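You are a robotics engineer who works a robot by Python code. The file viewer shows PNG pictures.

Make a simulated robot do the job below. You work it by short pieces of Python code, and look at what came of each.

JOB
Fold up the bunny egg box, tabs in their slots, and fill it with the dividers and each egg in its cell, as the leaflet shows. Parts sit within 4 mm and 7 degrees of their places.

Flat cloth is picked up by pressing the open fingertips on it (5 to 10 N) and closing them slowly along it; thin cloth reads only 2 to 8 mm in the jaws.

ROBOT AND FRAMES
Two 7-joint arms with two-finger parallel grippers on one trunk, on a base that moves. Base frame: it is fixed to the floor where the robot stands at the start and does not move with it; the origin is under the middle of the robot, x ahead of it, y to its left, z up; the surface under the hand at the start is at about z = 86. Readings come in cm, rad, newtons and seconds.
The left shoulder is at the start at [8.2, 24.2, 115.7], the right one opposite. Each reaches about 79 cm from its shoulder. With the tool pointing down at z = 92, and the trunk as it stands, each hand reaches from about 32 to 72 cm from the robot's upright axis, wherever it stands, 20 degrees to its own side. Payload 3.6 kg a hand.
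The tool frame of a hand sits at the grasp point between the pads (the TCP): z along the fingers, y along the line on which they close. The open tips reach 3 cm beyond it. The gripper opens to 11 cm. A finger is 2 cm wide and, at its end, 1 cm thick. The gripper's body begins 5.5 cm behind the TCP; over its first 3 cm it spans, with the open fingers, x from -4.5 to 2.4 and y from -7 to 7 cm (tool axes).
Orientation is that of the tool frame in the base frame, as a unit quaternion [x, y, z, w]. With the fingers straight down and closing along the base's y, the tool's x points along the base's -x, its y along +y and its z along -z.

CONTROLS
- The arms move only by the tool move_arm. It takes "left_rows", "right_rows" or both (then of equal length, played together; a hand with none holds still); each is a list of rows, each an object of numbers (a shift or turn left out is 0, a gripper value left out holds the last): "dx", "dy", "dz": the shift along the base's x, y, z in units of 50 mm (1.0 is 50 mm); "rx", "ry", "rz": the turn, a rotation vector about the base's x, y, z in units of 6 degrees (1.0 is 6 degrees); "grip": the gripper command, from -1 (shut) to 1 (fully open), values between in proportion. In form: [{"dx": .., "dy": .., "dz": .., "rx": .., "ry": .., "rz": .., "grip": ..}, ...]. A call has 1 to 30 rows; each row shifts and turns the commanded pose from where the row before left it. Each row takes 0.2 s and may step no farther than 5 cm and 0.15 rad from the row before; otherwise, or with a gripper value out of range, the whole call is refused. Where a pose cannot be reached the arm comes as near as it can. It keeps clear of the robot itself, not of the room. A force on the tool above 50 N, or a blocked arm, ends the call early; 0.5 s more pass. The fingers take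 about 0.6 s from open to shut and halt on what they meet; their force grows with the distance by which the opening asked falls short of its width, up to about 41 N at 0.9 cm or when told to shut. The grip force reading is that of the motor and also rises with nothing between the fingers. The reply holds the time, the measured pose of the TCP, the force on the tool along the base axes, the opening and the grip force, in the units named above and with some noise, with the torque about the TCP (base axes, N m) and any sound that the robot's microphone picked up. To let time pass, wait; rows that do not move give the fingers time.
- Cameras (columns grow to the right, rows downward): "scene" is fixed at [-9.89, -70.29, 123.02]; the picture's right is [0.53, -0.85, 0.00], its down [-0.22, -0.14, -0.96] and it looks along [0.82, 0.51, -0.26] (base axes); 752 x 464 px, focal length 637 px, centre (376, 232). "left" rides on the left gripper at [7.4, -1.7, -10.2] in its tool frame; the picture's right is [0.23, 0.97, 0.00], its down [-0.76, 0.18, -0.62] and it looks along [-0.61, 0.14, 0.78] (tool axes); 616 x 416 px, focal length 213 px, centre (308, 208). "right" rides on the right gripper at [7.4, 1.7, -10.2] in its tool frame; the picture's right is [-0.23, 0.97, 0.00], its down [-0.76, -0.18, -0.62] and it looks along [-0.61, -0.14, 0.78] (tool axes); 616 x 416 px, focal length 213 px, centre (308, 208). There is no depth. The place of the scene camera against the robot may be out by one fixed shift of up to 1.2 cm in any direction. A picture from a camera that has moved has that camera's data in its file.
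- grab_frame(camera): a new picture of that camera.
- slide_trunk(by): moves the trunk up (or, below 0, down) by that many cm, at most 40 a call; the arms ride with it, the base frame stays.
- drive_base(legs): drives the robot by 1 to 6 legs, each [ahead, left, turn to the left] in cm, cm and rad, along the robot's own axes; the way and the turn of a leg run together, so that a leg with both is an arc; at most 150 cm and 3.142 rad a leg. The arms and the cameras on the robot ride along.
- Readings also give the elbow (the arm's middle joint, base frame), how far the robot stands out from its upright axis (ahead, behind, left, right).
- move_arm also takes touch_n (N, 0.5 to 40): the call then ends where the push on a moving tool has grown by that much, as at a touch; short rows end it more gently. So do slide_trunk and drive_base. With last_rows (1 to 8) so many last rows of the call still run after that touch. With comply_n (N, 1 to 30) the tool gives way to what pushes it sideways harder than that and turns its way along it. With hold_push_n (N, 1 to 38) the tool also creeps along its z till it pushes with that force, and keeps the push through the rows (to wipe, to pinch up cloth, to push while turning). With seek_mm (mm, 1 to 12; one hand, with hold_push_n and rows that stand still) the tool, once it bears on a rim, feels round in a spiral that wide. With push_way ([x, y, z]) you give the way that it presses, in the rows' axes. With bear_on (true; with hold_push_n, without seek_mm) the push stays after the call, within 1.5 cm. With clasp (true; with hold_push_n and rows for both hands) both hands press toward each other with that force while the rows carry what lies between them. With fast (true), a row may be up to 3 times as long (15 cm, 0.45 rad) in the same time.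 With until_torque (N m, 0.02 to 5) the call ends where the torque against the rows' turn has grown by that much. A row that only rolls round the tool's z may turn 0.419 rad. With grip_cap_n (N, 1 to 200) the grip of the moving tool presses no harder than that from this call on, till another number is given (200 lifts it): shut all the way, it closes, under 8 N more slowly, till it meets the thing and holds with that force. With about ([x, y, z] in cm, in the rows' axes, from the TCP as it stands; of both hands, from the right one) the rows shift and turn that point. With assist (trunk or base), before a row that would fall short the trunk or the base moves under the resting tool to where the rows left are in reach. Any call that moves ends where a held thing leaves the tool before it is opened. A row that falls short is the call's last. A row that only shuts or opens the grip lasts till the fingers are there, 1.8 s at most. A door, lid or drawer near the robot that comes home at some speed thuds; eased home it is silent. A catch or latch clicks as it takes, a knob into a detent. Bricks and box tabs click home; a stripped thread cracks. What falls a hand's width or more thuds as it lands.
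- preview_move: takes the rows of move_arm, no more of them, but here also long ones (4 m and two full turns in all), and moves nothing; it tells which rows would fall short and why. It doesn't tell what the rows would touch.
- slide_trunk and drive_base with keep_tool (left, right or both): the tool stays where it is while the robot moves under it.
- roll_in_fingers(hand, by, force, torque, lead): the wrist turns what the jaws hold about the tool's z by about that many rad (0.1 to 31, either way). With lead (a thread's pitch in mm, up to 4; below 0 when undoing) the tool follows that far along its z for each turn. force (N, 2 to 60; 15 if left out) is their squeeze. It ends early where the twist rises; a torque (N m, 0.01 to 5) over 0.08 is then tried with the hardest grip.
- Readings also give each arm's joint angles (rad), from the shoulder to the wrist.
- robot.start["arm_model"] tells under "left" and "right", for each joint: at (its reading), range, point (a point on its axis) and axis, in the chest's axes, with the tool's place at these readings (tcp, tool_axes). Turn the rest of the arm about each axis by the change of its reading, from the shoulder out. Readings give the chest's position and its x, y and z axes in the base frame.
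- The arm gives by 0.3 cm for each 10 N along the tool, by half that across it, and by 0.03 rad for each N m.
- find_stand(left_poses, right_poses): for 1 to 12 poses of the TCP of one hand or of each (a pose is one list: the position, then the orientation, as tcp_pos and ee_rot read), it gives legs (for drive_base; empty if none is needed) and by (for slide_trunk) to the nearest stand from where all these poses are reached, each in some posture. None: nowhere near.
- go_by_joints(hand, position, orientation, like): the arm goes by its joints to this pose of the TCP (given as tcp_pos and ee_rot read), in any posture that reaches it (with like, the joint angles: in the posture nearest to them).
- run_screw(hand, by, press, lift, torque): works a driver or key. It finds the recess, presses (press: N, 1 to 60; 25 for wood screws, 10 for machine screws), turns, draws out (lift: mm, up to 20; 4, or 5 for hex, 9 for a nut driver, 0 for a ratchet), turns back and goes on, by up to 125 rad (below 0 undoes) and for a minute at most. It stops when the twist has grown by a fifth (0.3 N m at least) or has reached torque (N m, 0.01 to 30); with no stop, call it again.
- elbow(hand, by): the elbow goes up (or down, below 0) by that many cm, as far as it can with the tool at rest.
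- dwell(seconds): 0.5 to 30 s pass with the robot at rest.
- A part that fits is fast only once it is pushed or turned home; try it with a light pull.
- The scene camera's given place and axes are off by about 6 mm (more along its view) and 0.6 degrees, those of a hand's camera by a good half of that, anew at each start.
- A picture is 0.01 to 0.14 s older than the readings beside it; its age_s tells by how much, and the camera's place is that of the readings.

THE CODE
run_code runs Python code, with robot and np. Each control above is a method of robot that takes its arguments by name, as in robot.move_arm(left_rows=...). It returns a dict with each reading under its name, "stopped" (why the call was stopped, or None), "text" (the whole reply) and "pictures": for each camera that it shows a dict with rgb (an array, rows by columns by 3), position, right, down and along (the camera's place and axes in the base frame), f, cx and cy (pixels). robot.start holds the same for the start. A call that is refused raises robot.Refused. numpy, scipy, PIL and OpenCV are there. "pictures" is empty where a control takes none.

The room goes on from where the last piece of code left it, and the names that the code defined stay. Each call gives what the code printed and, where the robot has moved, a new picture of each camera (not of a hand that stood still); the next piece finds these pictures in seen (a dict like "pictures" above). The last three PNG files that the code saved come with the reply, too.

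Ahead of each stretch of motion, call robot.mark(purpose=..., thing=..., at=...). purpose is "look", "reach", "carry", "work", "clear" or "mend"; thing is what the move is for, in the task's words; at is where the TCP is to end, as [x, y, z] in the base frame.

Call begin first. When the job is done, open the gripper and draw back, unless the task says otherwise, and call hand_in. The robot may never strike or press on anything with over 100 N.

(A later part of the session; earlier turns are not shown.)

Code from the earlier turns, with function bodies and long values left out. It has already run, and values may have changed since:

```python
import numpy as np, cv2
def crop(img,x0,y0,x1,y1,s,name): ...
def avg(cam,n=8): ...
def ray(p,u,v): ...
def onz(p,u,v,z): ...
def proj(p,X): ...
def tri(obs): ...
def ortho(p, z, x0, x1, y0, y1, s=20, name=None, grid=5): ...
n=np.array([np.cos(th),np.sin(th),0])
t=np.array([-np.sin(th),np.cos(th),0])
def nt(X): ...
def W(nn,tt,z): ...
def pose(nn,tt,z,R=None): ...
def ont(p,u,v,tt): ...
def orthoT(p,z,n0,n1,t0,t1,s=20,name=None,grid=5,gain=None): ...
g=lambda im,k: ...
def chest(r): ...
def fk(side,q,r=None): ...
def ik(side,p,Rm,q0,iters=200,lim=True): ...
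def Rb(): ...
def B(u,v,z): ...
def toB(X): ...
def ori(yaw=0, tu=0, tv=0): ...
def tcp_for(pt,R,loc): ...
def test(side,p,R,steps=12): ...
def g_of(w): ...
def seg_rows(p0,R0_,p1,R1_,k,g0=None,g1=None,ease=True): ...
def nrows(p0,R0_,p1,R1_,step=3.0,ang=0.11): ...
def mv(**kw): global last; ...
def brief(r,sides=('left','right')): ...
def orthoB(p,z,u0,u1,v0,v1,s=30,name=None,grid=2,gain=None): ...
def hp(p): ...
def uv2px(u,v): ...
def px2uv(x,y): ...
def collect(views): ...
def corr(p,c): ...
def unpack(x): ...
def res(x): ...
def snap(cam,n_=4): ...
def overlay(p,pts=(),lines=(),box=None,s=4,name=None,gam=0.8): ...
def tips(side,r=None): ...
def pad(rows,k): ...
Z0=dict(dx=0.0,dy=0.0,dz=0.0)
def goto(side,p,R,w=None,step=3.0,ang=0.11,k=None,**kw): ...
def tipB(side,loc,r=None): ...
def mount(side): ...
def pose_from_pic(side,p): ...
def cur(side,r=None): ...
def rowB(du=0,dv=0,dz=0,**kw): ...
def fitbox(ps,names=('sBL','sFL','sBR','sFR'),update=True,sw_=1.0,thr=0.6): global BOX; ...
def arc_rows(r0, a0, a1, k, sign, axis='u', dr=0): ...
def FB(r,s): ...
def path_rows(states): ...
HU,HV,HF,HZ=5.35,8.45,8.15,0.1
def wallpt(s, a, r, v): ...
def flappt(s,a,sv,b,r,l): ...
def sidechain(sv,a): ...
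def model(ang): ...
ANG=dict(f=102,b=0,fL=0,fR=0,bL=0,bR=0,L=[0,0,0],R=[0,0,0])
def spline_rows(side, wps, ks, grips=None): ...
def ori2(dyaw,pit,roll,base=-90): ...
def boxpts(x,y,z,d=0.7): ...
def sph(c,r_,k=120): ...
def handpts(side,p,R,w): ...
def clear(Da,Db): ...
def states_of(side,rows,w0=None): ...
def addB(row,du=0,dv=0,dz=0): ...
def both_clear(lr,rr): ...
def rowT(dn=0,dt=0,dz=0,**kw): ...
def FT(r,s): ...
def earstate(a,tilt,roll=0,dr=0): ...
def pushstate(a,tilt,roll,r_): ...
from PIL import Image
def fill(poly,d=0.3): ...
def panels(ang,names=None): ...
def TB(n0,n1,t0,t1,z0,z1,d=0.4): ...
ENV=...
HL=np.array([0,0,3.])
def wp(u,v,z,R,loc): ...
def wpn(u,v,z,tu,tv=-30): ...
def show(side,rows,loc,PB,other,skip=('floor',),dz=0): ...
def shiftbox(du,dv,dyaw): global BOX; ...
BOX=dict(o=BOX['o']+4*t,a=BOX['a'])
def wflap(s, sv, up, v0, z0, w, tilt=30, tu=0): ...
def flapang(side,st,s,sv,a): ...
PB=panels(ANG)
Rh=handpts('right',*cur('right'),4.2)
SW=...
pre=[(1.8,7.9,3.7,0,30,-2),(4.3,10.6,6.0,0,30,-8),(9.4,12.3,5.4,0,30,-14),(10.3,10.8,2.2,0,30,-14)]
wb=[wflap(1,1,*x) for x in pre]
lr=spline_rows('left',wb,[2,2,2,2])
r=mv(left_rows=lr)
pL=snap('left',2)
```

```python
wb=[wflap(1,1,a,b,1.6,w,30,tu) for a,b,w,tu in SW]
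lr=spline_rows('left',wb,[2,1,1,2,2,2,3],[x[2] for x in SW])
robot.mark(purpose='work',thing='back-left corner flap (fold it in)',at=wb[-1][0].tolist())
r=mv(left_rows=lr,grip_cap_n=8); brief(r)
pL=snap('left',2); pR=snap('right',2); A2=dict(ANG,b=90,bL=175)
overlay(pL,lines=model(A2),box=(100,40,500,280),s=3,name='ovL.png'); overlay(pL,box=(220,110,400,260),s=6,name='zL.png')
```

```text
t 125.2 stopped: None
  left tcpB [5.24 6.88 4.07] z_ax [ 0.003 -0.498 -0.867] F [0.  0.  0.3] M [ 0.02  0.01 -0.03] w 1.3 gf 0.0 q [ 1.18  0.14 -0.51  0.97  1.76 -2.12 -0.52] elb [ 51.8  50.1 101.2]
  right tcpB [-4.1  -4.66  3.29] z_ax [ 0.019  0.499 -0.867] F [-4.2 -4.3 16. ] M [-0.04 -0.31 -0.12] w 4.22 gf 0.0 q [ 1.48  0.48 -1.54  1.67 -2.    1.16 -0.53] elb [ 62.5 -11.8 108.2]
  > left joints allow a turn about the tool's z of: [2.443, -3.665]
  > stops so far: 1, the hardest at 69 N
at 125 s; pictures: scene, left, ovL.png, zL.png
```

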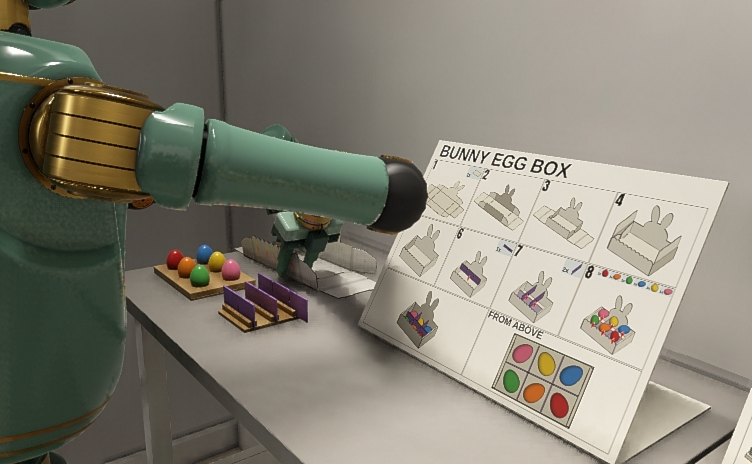

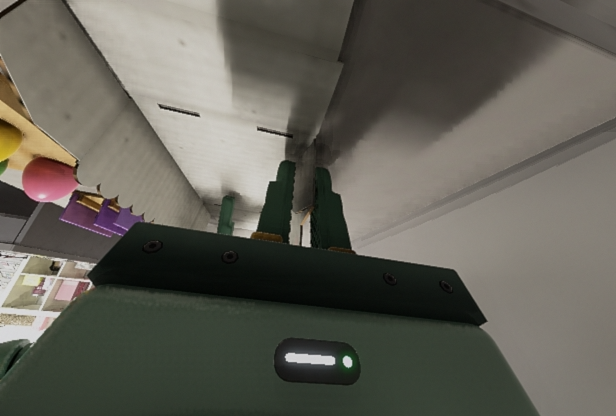

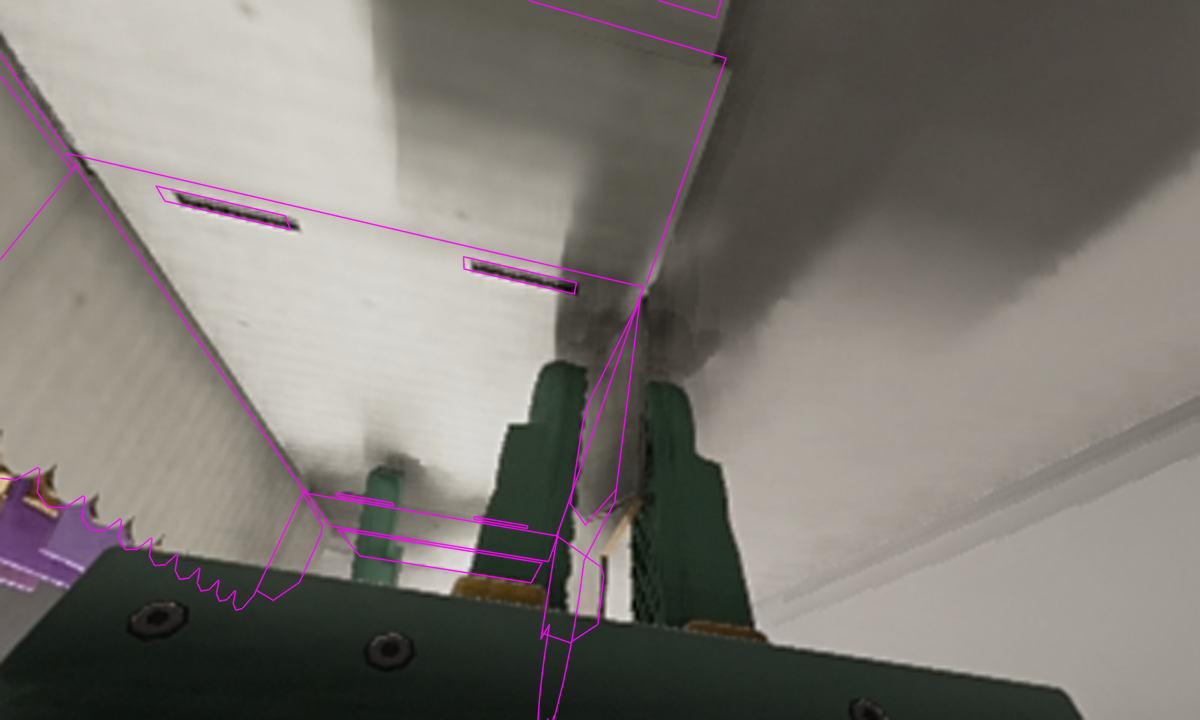

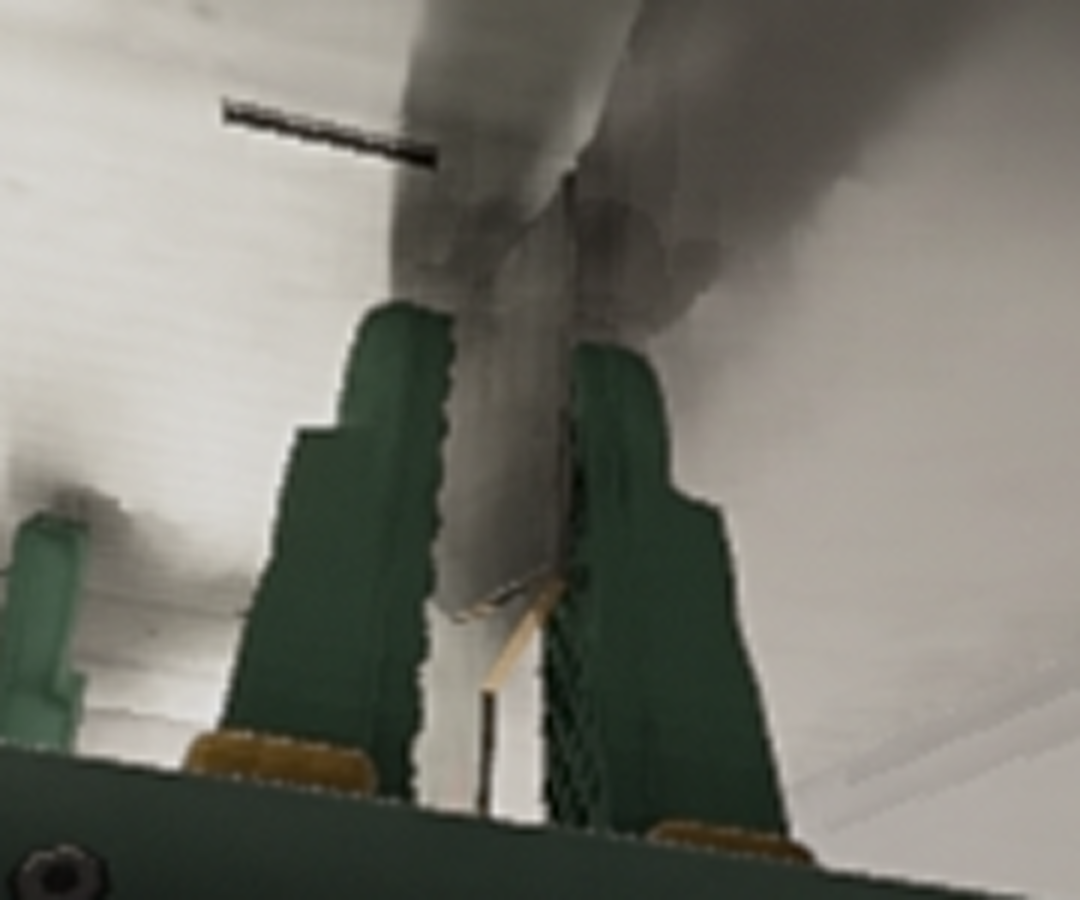

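```python
r=mv(left_rows=[dict(Z0,grip=g_of(0.3))]); brief(r,['left'])
pL=snap('left',2); overlay(pL,box=(220,110,400,260),s=6,name='zL.png')
```

```text
t 125.6 stopped: None
  left tcpB [5.29 7.02 4.25] z_ax [ 0.001 -0.498 -0.867] F [-1.9  0.6 -0.5] M [-0.07  0.14 -0.21] w 0.63 gf 9.6 q [ 1.18  0.14 -0.51  0.97  1.76 -2.12 -0.52] elb [ 51.8  50.4 101.2]
  > left joints allow a turn about the tool's z of: [2.443, -3.665]
  > stops so far: 1, the hardest at 69 N
at 126 s; pictures: scene, left, zL.png
```

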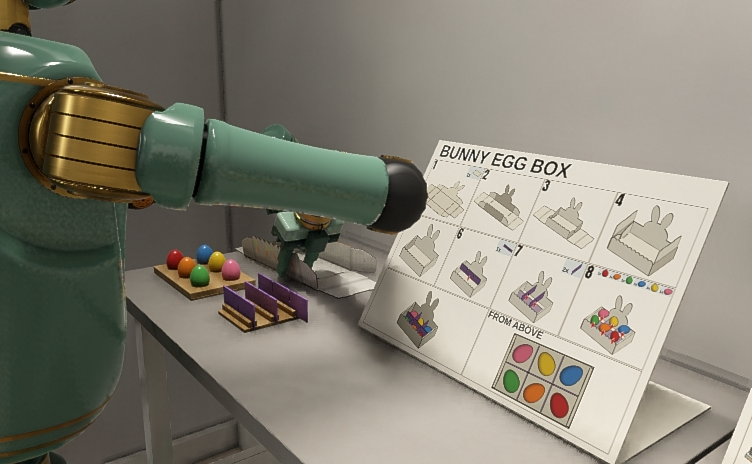

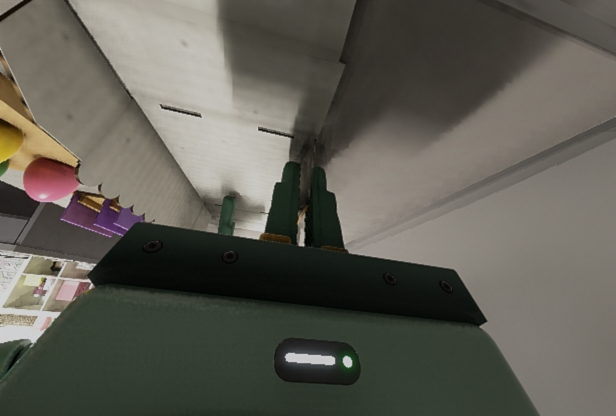

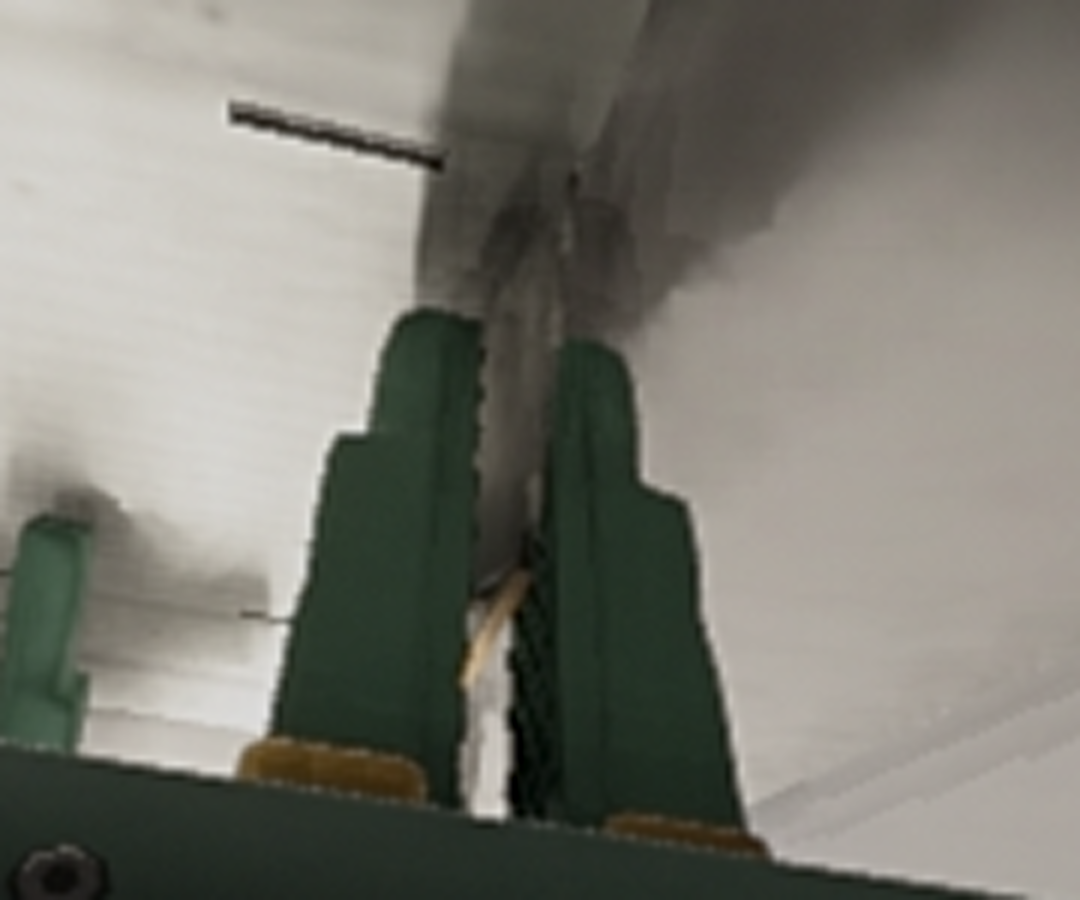

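```python
ret=[(3.4,6.3,2.1,2.0),(2.7,8.1,3.3,3.2),(1.4,10.0,5.1,2.8)]
wb=[wflap(1,1,*x) for x in ret]+[wflap(-1,1,5.0,12.7,5.3,0.3),wflap(-1,1,7.9,12.3,4.6,0),wflap(-1,1,7.9,10.9,2.0,0)]
lr=spline_rows('left',wb,[2,2,1,2,1,2],[2.0,3.2,2.8,0.3,0,0])
PB=panels(dict(ANG,bL=95))
for st in states_of('left',lr):
    H=handpts('left',*st); print(np.round(toB(st[0]),1),round(st[2],1),flapang('left',st,1,1,86),clear(H,{k:PB[k] for k in('fL','front')}),clear(H,{k:PB[k] for k in('back','earL')}),clear(H,ENV))
pv=robot.preview_move(left_rows=lr)['text']; print(pv)
if pv.startswith('every'):
    robot.mark(purpose='reach',thing='front-left corner flap',at=wb[-1][0].tolist())
    r=mv(left_rows=lr,grip_cap_n=200); brief(r)
    pL=snap('left',2); A2=dict(ANG,bL=90)
    overlay(pL,lines=model(A2),s=2,name='ovL.png'); orthoB(pL,0.2,-7,7,2,16,s=55,name='oL.png',grid=1)
```

```text
[5.2 7.4 4.5] 1.3 (160, 3.3, 2.2) (5.7, 'body', 'fL') (0.2, 'fingers', 'back') (11.9, 'body', 'tray')
[5.1 7.8 4.7] 2.0 (149, 3.2, 2.4) (5.9, 'body', 'fL') (0.4, 'fingers', 'back') (12.0, 'body', 'tray')
[5.  8.7 5.3] 2.6 (132, 2.7, 3.0) (6.6, 'body', 'fL') (0.6, 'fingers', 'back') (12.3, 'body', 'tray')
[5.  9.6 5.9] 3.2 (111, 2.6, 3.5) (7.4, 'body', 'fL') (0.9, 'fingers', 'back') (12.8, 'body', 'tray')
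[ 3.5 11.5  7.7] 2.8 None (6.9, 'fingers', 'fL') (1.3, 'fingers', 'back') (13.1, 'fingers', 'tray')
[-1.2 12.8  7.8] 1.5 None (3.1, 'fingers', 'fL') (5.7, 'fingers', 'back') (9.2, 'fingers', 'tray')
[-5.8 14.2  7.9] 0.3 None (1.7, 'fingers', 'fL') (11.0, 'fingers', 'back') (5.9, 'fingers', 'tray')
[-8.6 13.8  7.2] 0.0 None (1.7, 'fingers', 'fL') (12.4, 'body', 'earL') (3.5, 'fingers', 'tray')
[-8.6 13.1  5.9] 0.0 None (1.4, 'fingers', 'fL') (11.6, 'body', 'back') (2.5, 'fingers', 'tray')
[-8.6 12.4  4.6] 0.0 None (1.2, 'fingers', 'fL') (10.5, 'body', 'back') (2.0, 'fingers', 'tray')
every row is in reach
t 128.0 stopped: None
  left tcpB [-8.65 12.22  4.47] z_ax [-0.    -0.5   -0.866] F [-0.1  0.6  0.3] M [ 0.01 -0.01  0.03] w 0.0 gf 31.5 q [ 0.81  0.52 -0.47  1.75  2.09 -2.25 -0.14] elb [41.  60.4 95.1]
  right tcpB [-3.93 -4.69  3.16] z_ax [ 0.019  0.5   -0.866] F [-1.8 -3.8 16. ] M [ 0.   -0.32 -0.09] w 4.25 gf 0.1 q [ 1.48  0.48 -1.54  1.66 -2.    1.16 -0.54] elb [ 62.5 -11.8 108.2]
  > left joints allow a turn about the tool's z of: [3.142, -3.491]
  > stops so far: 1, the hardest at 69 N
at 128 s; pictures: scene, left, ovL.png, oL.png
```

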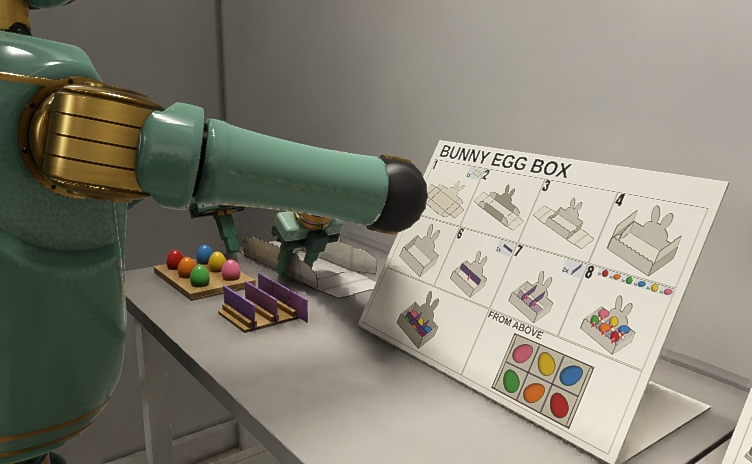

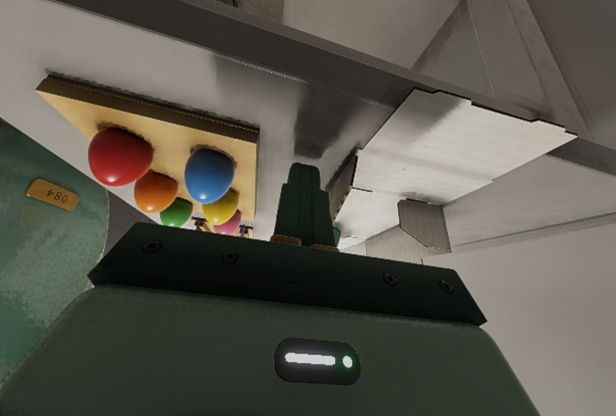

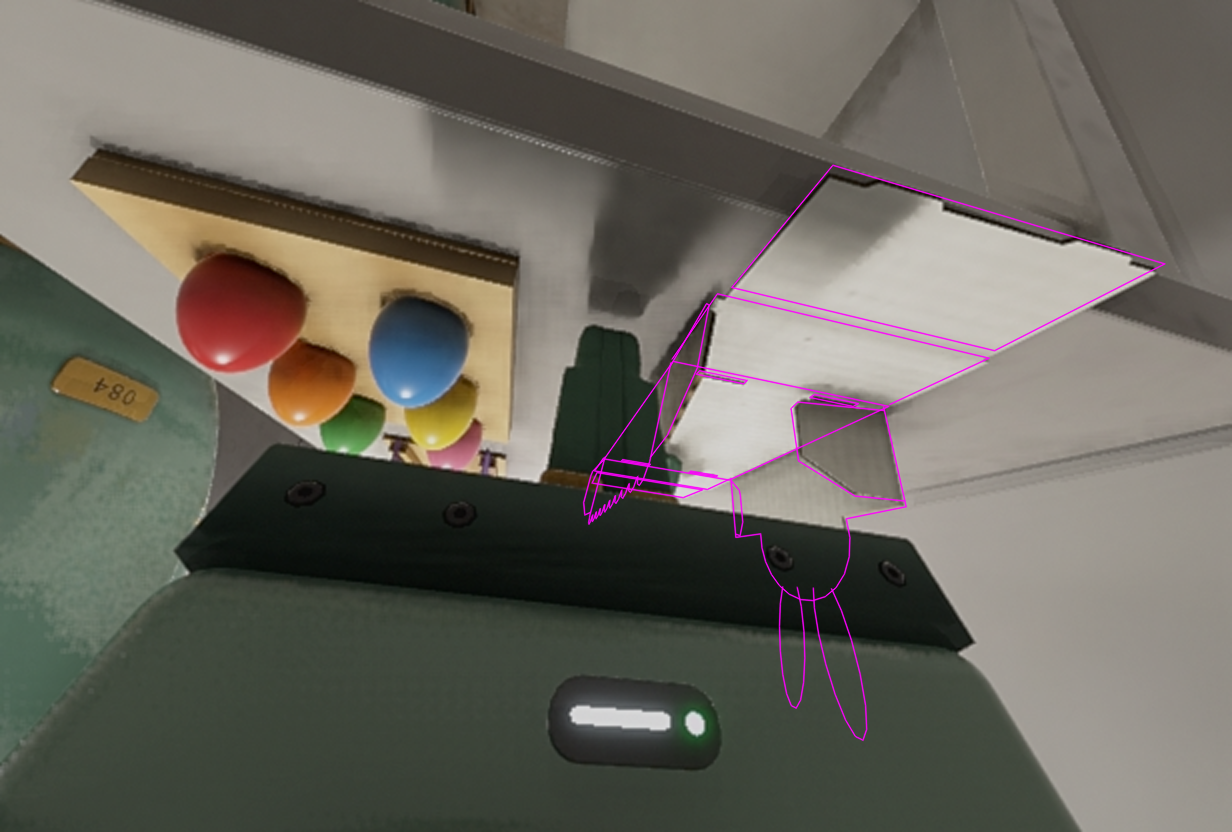

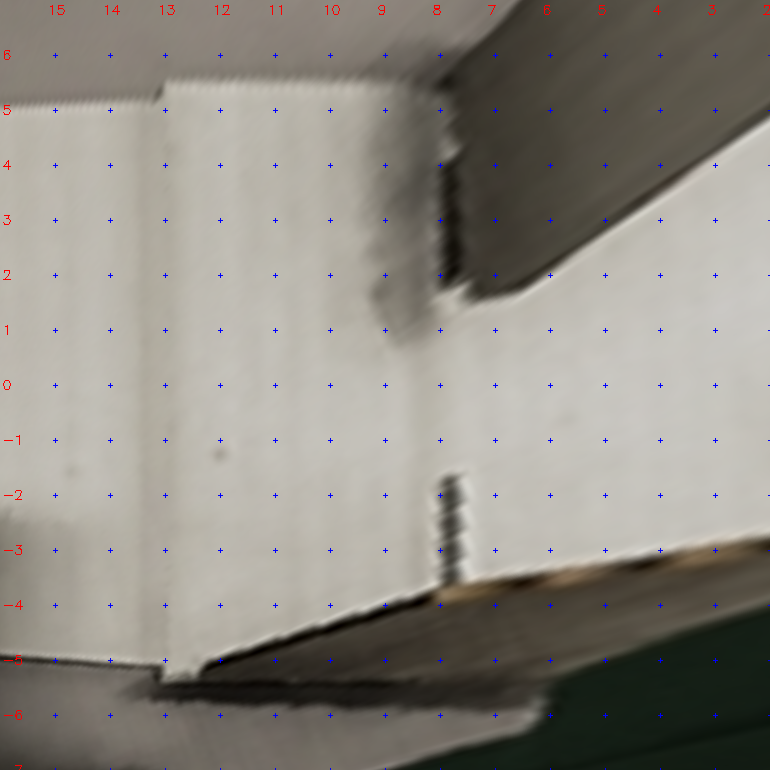

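```python
pL=snap('left',4)
ims=[overlay(pL,lines=[] if ph is None else [model(dict(ANG,bL=ph))[9]],box=(380,180,470,270),s=7) for ph in (None,75,90)]
Image.fromarray(np.hstack(ims)).save('zL.png'); print(robot.grab_frame(camera='left')['clock'])
```

```text
Traceback (most recent call last):
  File "code84", line 4, in <module>
    Image.fromarray(np.hstack(ims)).save('zL.png'); print(robot.grab_frame(camera='left')['clock'])
                                                          ~~~~~~~~~~~~~~~~~~~~~~~~~~~~~~~^^^^^^^^^
KeyError: 'clock'
at 128 s; pictures: zL.png
```

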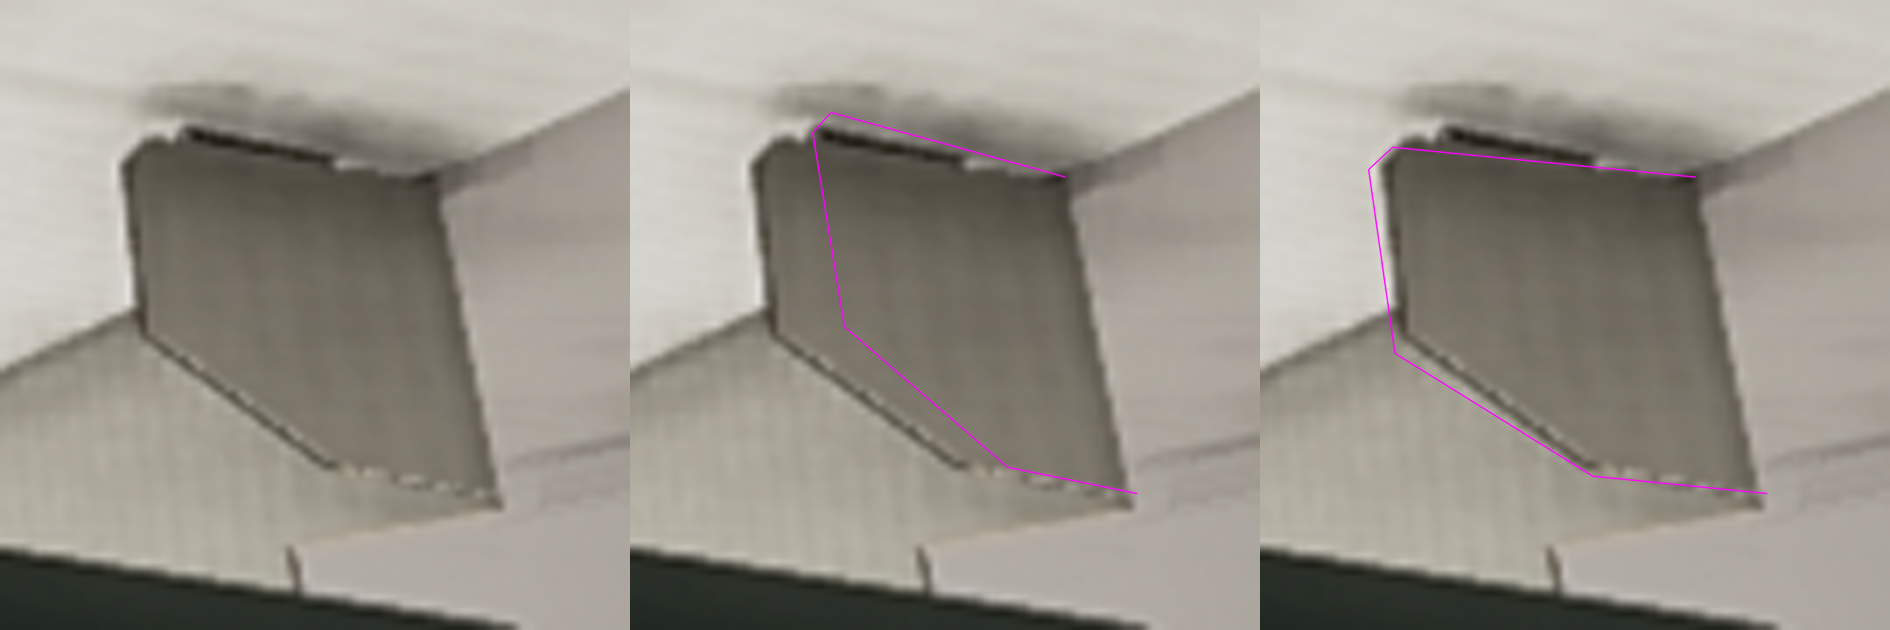

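```python
shiftbox(0.08,-0.08,0)
SWf=[(5.7,10.9,1.5),(4.1,10.3,2.6),(2.9,9.0,3.3),(2.7,7.4,3.1),(3.4,6.1,2.0),(4.25,5.5,0.75)]
wb=[wflap(-1,1,a,b,1.6,w) for a,b,w in SWf]
lr=spline_rows('left',wb,[2,1,2,2,2,2],[x[2] for x in SWf])+[Z0]*2
print(robot.preview_move(left_rows=lr)['text'],min(both_clear(lr,[])))
robot.mark(purpose='work',thing='front-left corner flap (fold it in)',at=wb[-1][0].tolist())
r=mv(left_rows=lr); brief(r)
pL=snap('left',2); overlay(pL,lines=model(dict(ANG,bL=88,b=86,f=88,fL=168)),s=2,name='ovL.png')
def wside(sv,v,z,tv,w,u0=-0.3,corner='out',yaw=0,tu=0):
    # place of the inner finger's tip corner (outer or pad side); v,tv given as for the left side
    R=ori(yaw,tu,sv*tv); h=w/2+0.16
    return wp(u0,sv*v,z,R,np.array([0,-sv*(h+(1 if corner=='out' else 0)),3.]))
ret=[(3.4,6.3,2.1,2.0),(2.7,8.1,3.3,3.2)]
wb=[wflap(-1,1,*x) for x in ret]+[wp(-4.0,10.8,5.2,ori(-78,0,31),HL),wp(-1.5,17.5,4.6,ori(-35,0,37),HL),wside(1,20.0,1.5,40,1.5,yaw=-8),wside(1,19.3,-1.0,40,1.5)]
lr=spline_rows('left',wb,[2,2,2,6,4,2],[2.0,3.2,3.0,1.5,1.5,1.5])
PB=panels(dict(ANG,bL=88,fL=90,b=86))
for st in states_of('left',lr):
    H=handpts('left',*st); print(np.round(toB(st[0]),1),round(st[2],1),clear(H,{k:PB[k] for k in('fL','front')}),clear(H,{k:PB[k] for k in('bL','inL','outL')}),clear(H,ENV)[0],'tmax',round(max((v@t).max() for v in H.values()),1))
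print(robot.preview_move(left_rows=lr)['text']); q=test('left',*wb[-1])
```

```text
every row is in reach 6.8
t 131.5 stopped: None
  left tcpB [-5.25  7.04  4.27] z_ax [ 0.002 -0.501 -0.866] F [ 0.3 -0.3 -0.5] M [ 0.02 -0.03  0.02] w 0.7 gf 0.8 q [ 0.9   0.36 -0.53  1.62  1.96 -2.23 -0.15] elb [44.5 55.6 94.8]
  right tcpB [-4.01 -4.58  3.16] z_ax [ 0.018  0.501 -0.865] F [-1.4 -2.6 15.5] M [-0.02 -0.31 -0.06] w 4.22 gf 0.1 q [ 1.48  0.48 -1.54  1.66 -2.    1.16 -0.54] elb [ 62.5 -11.8 108.2]
  > left joints allow a turn about the tool's z of: [3.142, -3.316]
  > stops so far: 1, the hardest at 69 N
[-5.2  7.4  4.5] 1.3 (0.0, 'fingers', 'front') (2.1, 'fingers', 'outL') 4.4 tmax 51.7
[-5.1  7.8  4.7] 2.0 (0.1, 'fingers', 'fL') (2.0, 'fingers', 'outL') 4.7 tmax 52.1
[-5.   8.7  5.3] 2.6 (0.1, 'fingers', 'fL') (2.1, 'fingers', 'outL') 4.5 tmax 53.0
[-5.   9.6  5.9] 3.2 (0.1, 'fingers', 'fL') (2.7, 'fingers', 'outL') 4.4 tmax 53.9
[-4.5 11.   6.8] 3.1 (0.3, 'fingers', 'front') (2.6, 'fingers', 'bL') 5.2 tmax 55.4
[-4.  12.3  7.8] 3.0 (1.8, 'fingers', 'front') (3.4, 'fingers', 'bL') 6.2 tmax 57.0
[-3.6 13.5  7.6] 2.8 (2.6, 'fingers', 'front') (4.1, 'fingers', 'outL') 6.6 tmax 58.4
[-3.2 14.7  7.5] 2.5 (3.5, 'fingers', 'fL') (3.8, 'fingers', 'inL') 7.1 tmax 59.9
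[-2.8 15.8  7.4] 2.2 (4.5, 'fingers', 'fL') (3.6, 'fingers', 'inL') 7.7 tmax 61.3
[-2.3 17.   7.3] 2.0 (5.5, 'fingers', 'fL') (3.4, 'fingers', 'inL') 8.4 tmax 62.8
[-1.9 18.1  7.1] 1.7 (6.6, 'fingers', 'fL') (3.3, 'fingers', 'inL') 9.3 tmax 64.2
[-1.5 19.3  7. ] 1.5 (7.8, 'fingers', 'fL') (3.4, 'fingers', 'inL') 10.2 tmax 65.6
[-1.1 20.3  5.9] 1.5 (8.7, 'fingers', 'fL') (2.9, 'fingers', 'inL') 10.6 tmax 66.9
[-0.8 21.3  4.8] 1.5 (9.6, 'fingers', 'fL') (2.6, 'fingers', 'inL') 11.3 tmax 68.1
[-0.4 22.4  3.7] 1.5 (10.7, 'fingers', 'fL') (2.4, 'fingers', 'inL') 12.1 tmax 69.3
[-0.  23.4  2.6] 1.5 (11.8, 'fingers', 'fL') (2.3, 'fingers', 'inL') 13.0 tmax 70.5
[-0.2 23.   1.3] 1.5 (11.5, 'fingers', 'fL') (1.4, 'fingers', 'inL') 12.8 tmax 70.2
[-0.3 22.7  0.1] 1.5 (11.3, 'fingers', 'fL') (1.6, 'fingers', 'inL') 12.7 tmax 69.8
every row is in reach
left [ 1.06  0.52 -0.55  0.96  2.14 -2.06  0.71] err 0.000 elbow [ 45.3  60.5 100.1] every row is in reach
at 132 s; pictures: scene, left, ovL.png
```

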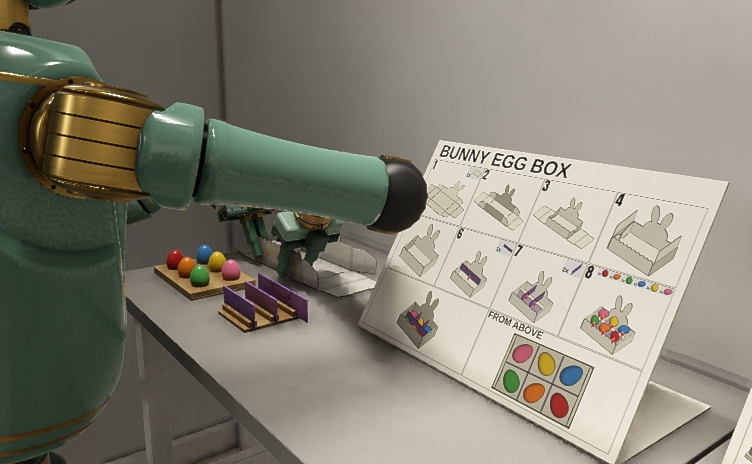

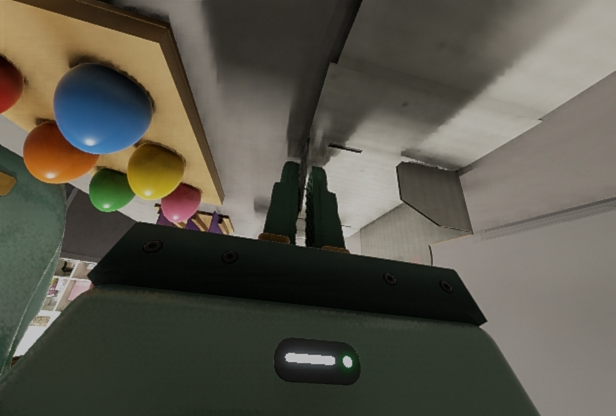

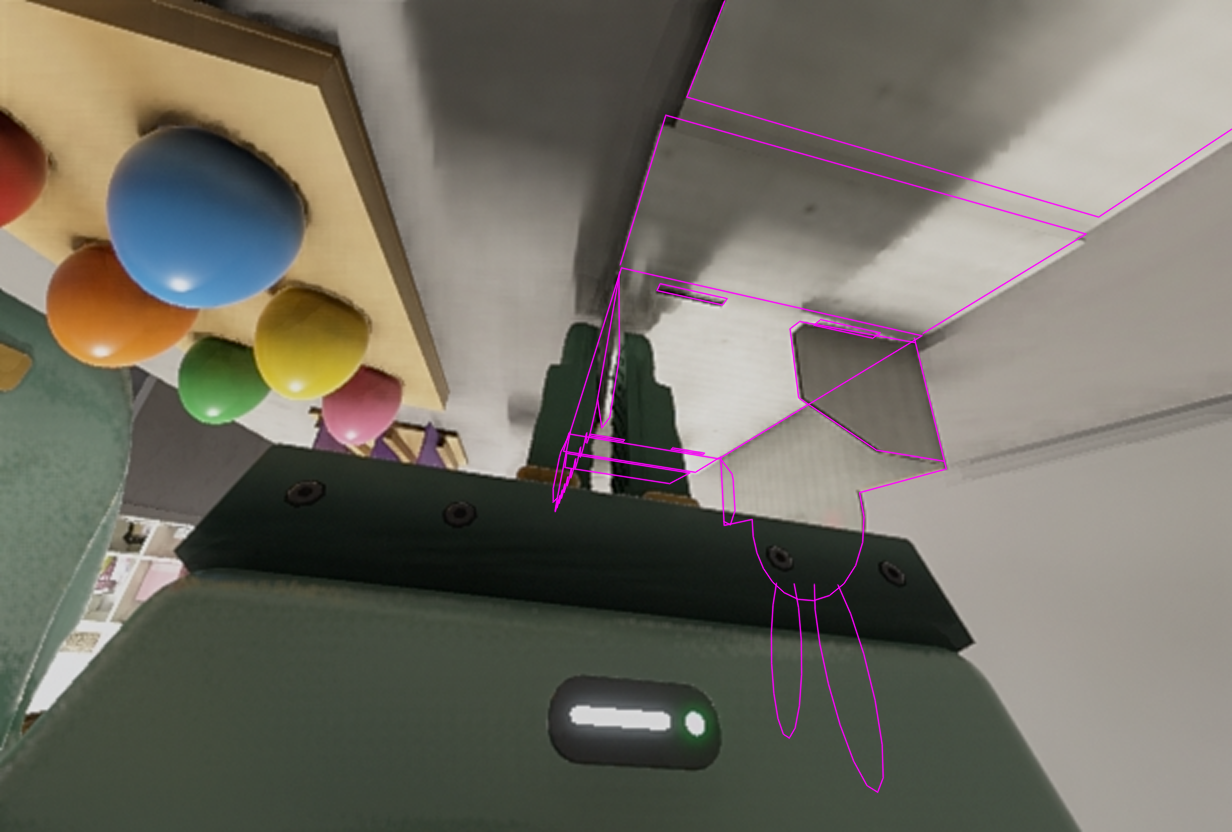

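```python
wb=[wflap(-1,1,*x) for x in ret]+[wp(-4.0,10.8,5.3,ori(-78,0,31),HL),wp(-1.5,17.3,4.5,ori(-35,0,37),HL),wside(1,19.6,1.4,40,1.5,yaw=-8),wside(1,18.3,-1.1,40,1.5)]
lr=spline_rows('left',wb,[2,2,2,6,4,2],[2.0,3.2,3.0,1.5,1.5,1.5])
robot.mark(purpose='reach',thing='left side of the egg box (under its edge)',at=wb[-1][0].tolist())
r=mv(left_rows=lr); brief(r); print(tipB('left',[0,-(0.75+0.16+1),3]))
pL=snap('left',3); pR=snap('right',3); ANG.update(bL=86,b=86,f=83,fL=88)
overlay(pL,lines=model(ANG),s=2,name='ovL.png'); overlay(pL,box=(60,0,380,240),s=4,name='zL.png'); overlay(pR,box=(150,0,550,200),s=3,name='zR.png')
```

```text
t 135.7 stopped: None
  left tcpB [-0.35 21.73 -0.06] z_ax [ 0.004 -0.643 -0.766] F [-0.3 -0.4  0.4] M [ 0.03 -0.01  0.01] w 1.54 gf 0.2 q [ 1.06  0.55 -0.62  1.    2.16 -2.    0.72] elb [ 45.1  61.1 100.3]
  right tcpB [-4.01 -4.58  3.16] z_ax [ 0.018  0.5   -0.866] F [-2.  -2.7 16. ] M [-0.04 -0.29 -0.04] w 4.23 gf 0.1 q [ 1.48  0.48 -1.54  1.67 -2.    1.16 -0.54] elb [ 62.5 -11.8 108.2]
  > left joints allow a turn about the tool's z of: [4.014, -2.443]
  > stops so far: 1, the hardest at 69 N
[-0.33 18.34 -1.13]
at 136 s; pictures: scene, left, ovL.png, zL.png, zR.png
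```

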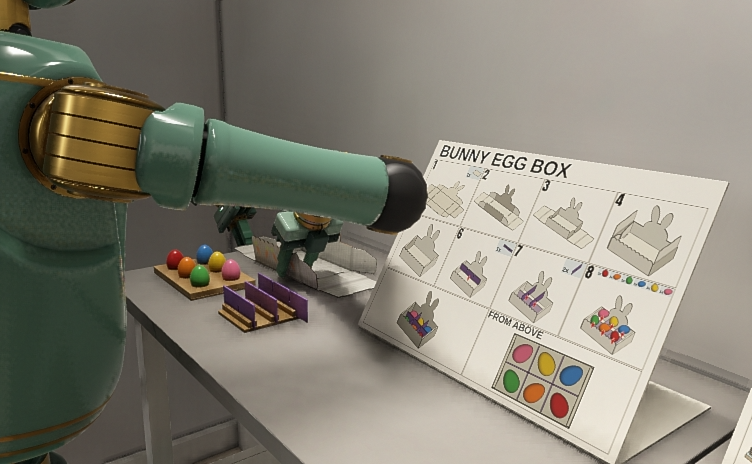

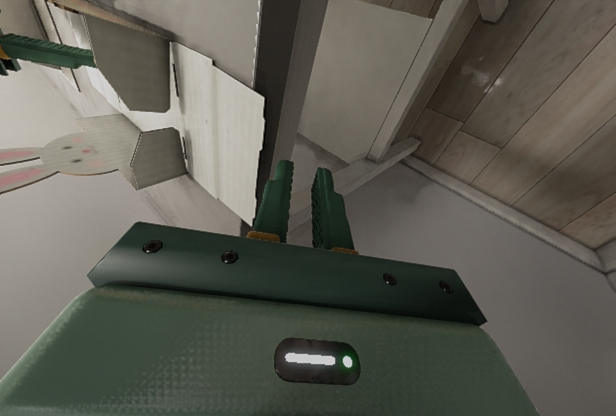

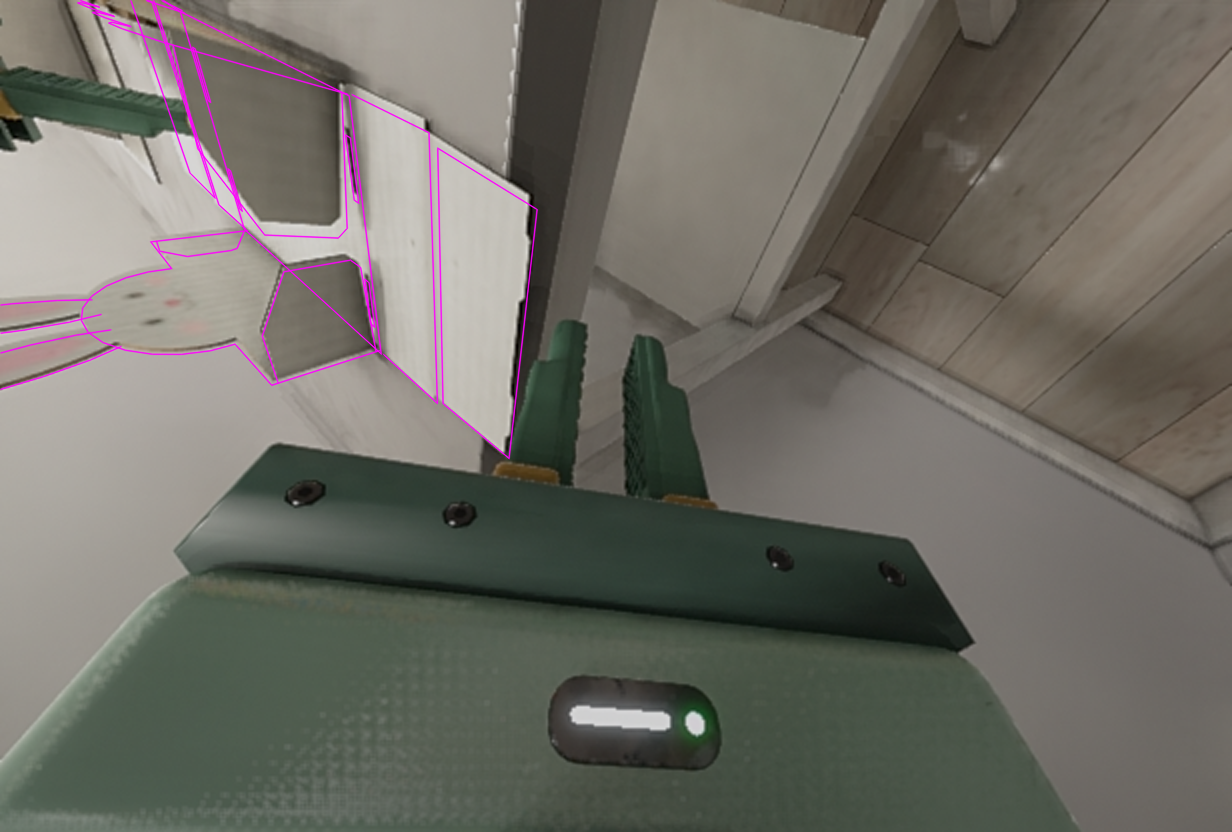

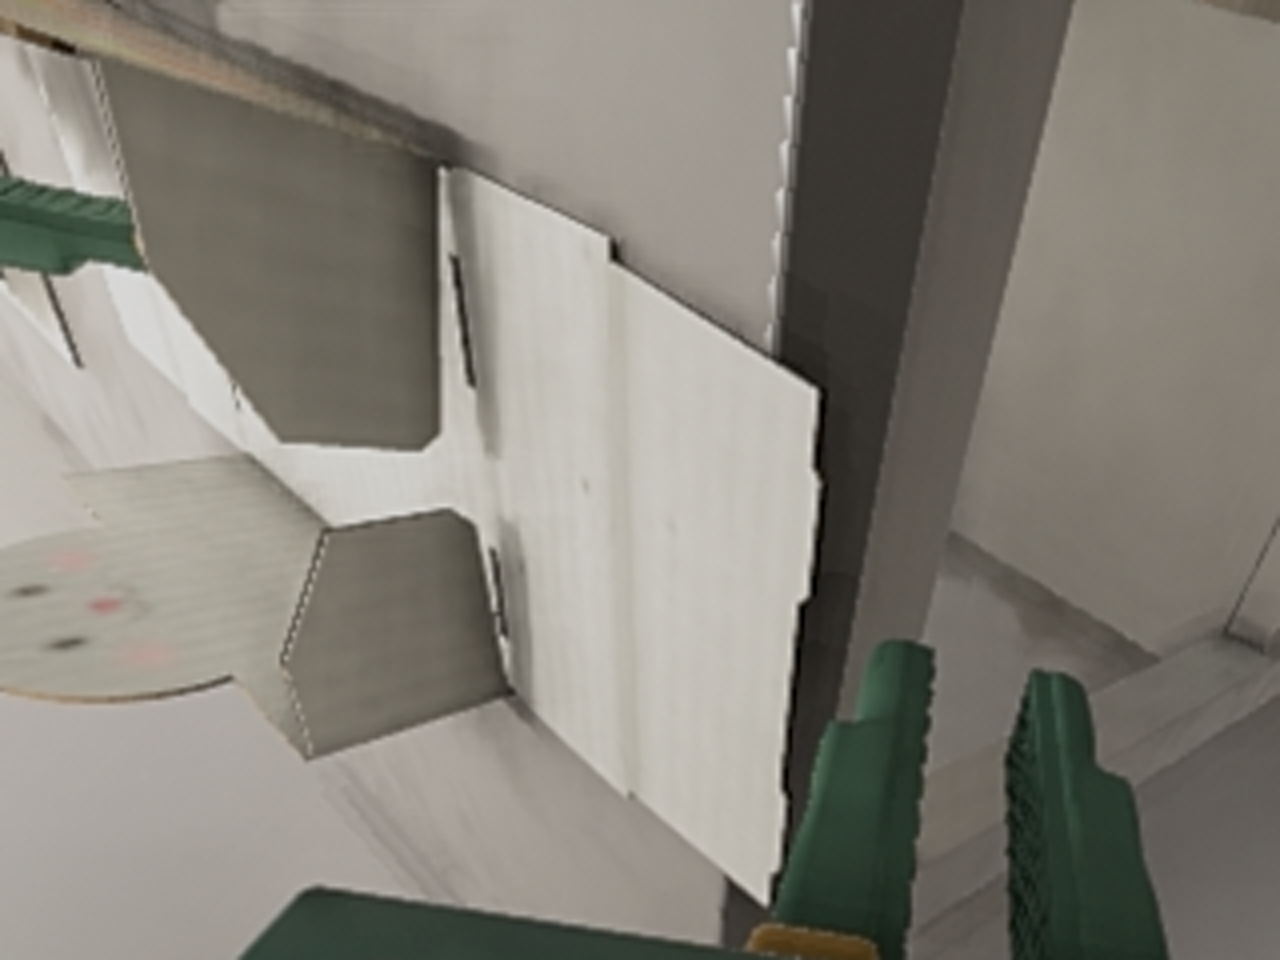

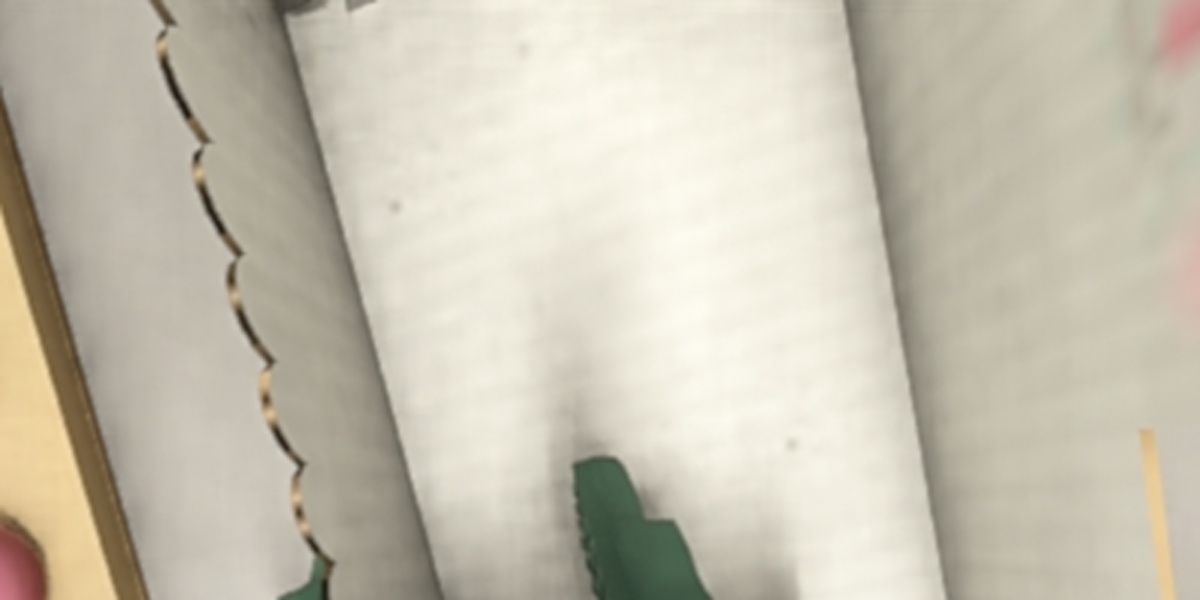

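```python
for nm,(x,y,z) in {'table':(60+781/4,350/4,0),'table2':(60+803/4,20/4,0),'cornerF':(60+817/4,389/4,0.2),'edge_mid':(60+790/4,690/4,0.2),'cornerB':(60+768/4,903/4,0.2),'notchF':(60+609/4,237/4,0.2),'notchB':(60+628/4,797/4,0.2),'slotF1':(60+453/4,256/4,0.2),'slotF2':(60+472/4,386/4,0.2),'slotB1':(60+493/4,548/4,0.2),'slotB2':(60+505/4,636/4,0.2)}.items():
    print(nm,np.round(toB(onz(pL,x,y,86+z)),2))
RA=[(17.15,-1.0,40,1.5),(16.85,0.2,40,1.5),(16.7,1.5,40,1.7),(15.6,4.0,40,2.0),(13.8,6.1,40,2.4),(12.0,7.2,39,2.8),(10.1,7.8,38,3.2),(7.7,7.8,36,3.7)]
wb=[wside(1,*x) for x in RA]
lr=spline_rows('left',wb,[2,2,1,2,2,1,1,2],[x[3] for x in RA])
Rh=handpts('right',*cur('right'),4.2); PB=panels(ANG)
for st in states_of('left',lr):
    H=handpts('left',*st); print(np.round(toB(st[0]),1),round(st[2],1),clear(H,{k:PB[k] for k in('fL','front','bL')}),clear(H,{k:PB[k] for k in('back','earL')}),clear(H,Rh))
print(robot.preview_move(left_rows=lr)['text'])
```

```text
table [-5.32 16.91  0.  ]
table2 [-8.74 16.87  0.  ]
cornerF [-5.14 17.92  0.2 ]
edge_mid [-0.48 17.98  0.2 ]
cornerB [ 4.57 17.97  0.2 ]
notchF [-5.75 13.1   0.2 ]
notchB [ 5.13 13.04  0.2 ]
slotF1 [-4.26  7.93  0.2 ]
slotF2 [-2.05  8.01  0.2 ]
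slotB1 [1.35 7.99 0.2 ]
slotB2 [3.55 8.02 0.2 ]
[-0.3 21.1  0. ] 1.5 (9.4, 'fingers', 'bL') (10.7, 'fingers', 'back') (20.2, 'fingers', 'fingers')
[-0.3 20.5  0.1] 1.5 (8.8, 'fingers', 'bL') (10.2, 'fingers', 'back') (19.6, 'fingers', 'fingers')
[-0.3 20.4  0.7] 1.5 (8.6, 'fingers', 'bL') (10.0, 'fingers', 'back') (19.4, 'fingers', 'fingers')
[-0.3 20.2  1.3] 1.5 (8.4, 'fingers', 'bL') (9.9, 'fingers', 'back') (19.2, 'fingers', 'fingers')
[-0.3 20.2  2.5] 1.7 (8.2, 'fingers', 'bL') (9.8, 'fingers', 'back') (19.1, 'fingers', 'fingers')
[-0.3 19.7  3.7] 1.9 (7.7, 'fingers', 'bL') (9.3, 'fingers', 'back') (18.6, 'fingers', 'fingers')
[-0.3 19.2  4.9] 2.0 (7.1, 'fingers', 'bL') (8.9, 'fingers', 'back') (18.2, 'fingers', 'fingers')
[-0.3 18.4  5.9] 2.2 (6.4, 'fingers', 'bL') (8.2, 'fingers', 'back') (17.5, 'fingers', 'fingers')
[-0.3 17.5  6.9] 2.4 (5.9, 'fingers', 'bL') (7.6, 'fingers', 'back') (16.9, 'fingers', 'fingers')
[-0.3 15.9  7.9] 2.8 (4.8, 'fingers', 'fL') (6.7, 'fingers', 'back') (15.2, 'body', 'cam')
[-0.3 14.1  8.5] 3.2 (4.0, 'fingers', 'fL') (6.1, 'fingers', 'back') (13.3, 'body', 'cam')
[-0.3 13.   8.5] 3.5 (3.4, 'fingers', 'fL') (5.7, 'fingers', 'back') (12.0, 'body', 'cam')
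[-0.3 11.9  8.5] 3.7 (3.1, 'fingers', 'fL') (5.5, 'fingers', 'back') (10.7, 'body', 'cam')
every row is in reach
at 136 s; pictures: scene
```

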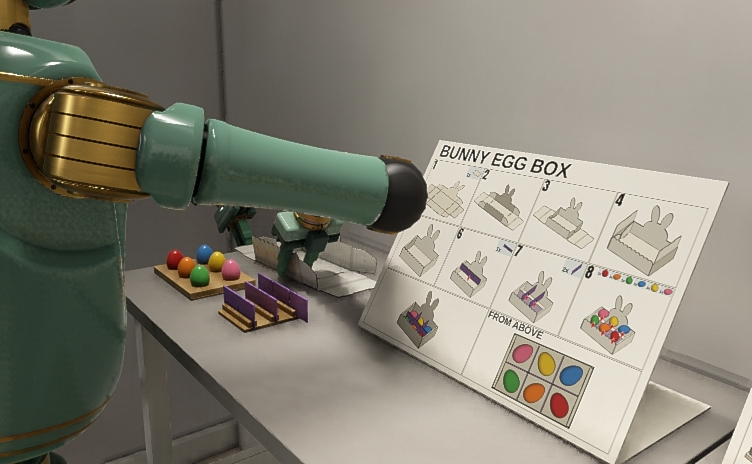

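```python
RA=[(17.1,-1.1,40,1.5),(16.95,0.25,40,1.5),(16.6,1.5,40,1.7),(15.45,3.9,40,2.0),(13.75,6.0,40,2.4),(12.0,7.1,39,2.8),(10.1,7.65,38,3.2),(7.8,7.7,36,3.7)]
wb=[wside(1,*x) for x in RA]
lr=spline_rows('left',wb,[2,3,1,2,2,1,1,2],[x[3] for x in RA])
robot.mark(purpose='work',thing='left side of the egg box (fold it up)',at=wb[-1][0].tolist())
r=mv(left_rows=lr); brief(r)
pL=snap('left',3); pR=snap('right',2); ANG.update(L=[75,26,23])
overlay(pL,lines=model(ANG),s=2,name='ovL.png'); overlay(pL,box=(120,20,440,260),s=4,name='zL.png'); pS=snap('scene',3); overlay(pS,box=(200,190,400,320),s=6,name='zS.png')
```

```text
t 138.8 stopped: None
  left tcpB [-0.27 12.    8.5 ] z_ax [-0.002 -0.589 -0.808] F [-0.  -0.5  0.2] M [-0.02 -0.02 -0.02] w 3.72 gf 0.0 q [ 1.17  0.51 -0.74  1.33  2.17 -2.    1.14] elb [ 47.3  60.3 102.3]
  right tcpB [-4.01 -4.57  3.16] z_ax [ 0.019  0.501 -0.865] F [-1.6 -2.7 15.4] M [-0.02 -0.34 -0.04] w 4.23 gf 0.1 q [ 1.48  0.48 -1.54  1.67 -2.    1.16 -0.54] elb [ 62.5 -11.8 108.2]
  > left joints allow a turn about the tool's z of: [4.538, -2.094]
  > stops so far: 1, the hardest at 69 N
at 139 s; pictures: scene, left, ovL.png, zL.png, zS.png
```

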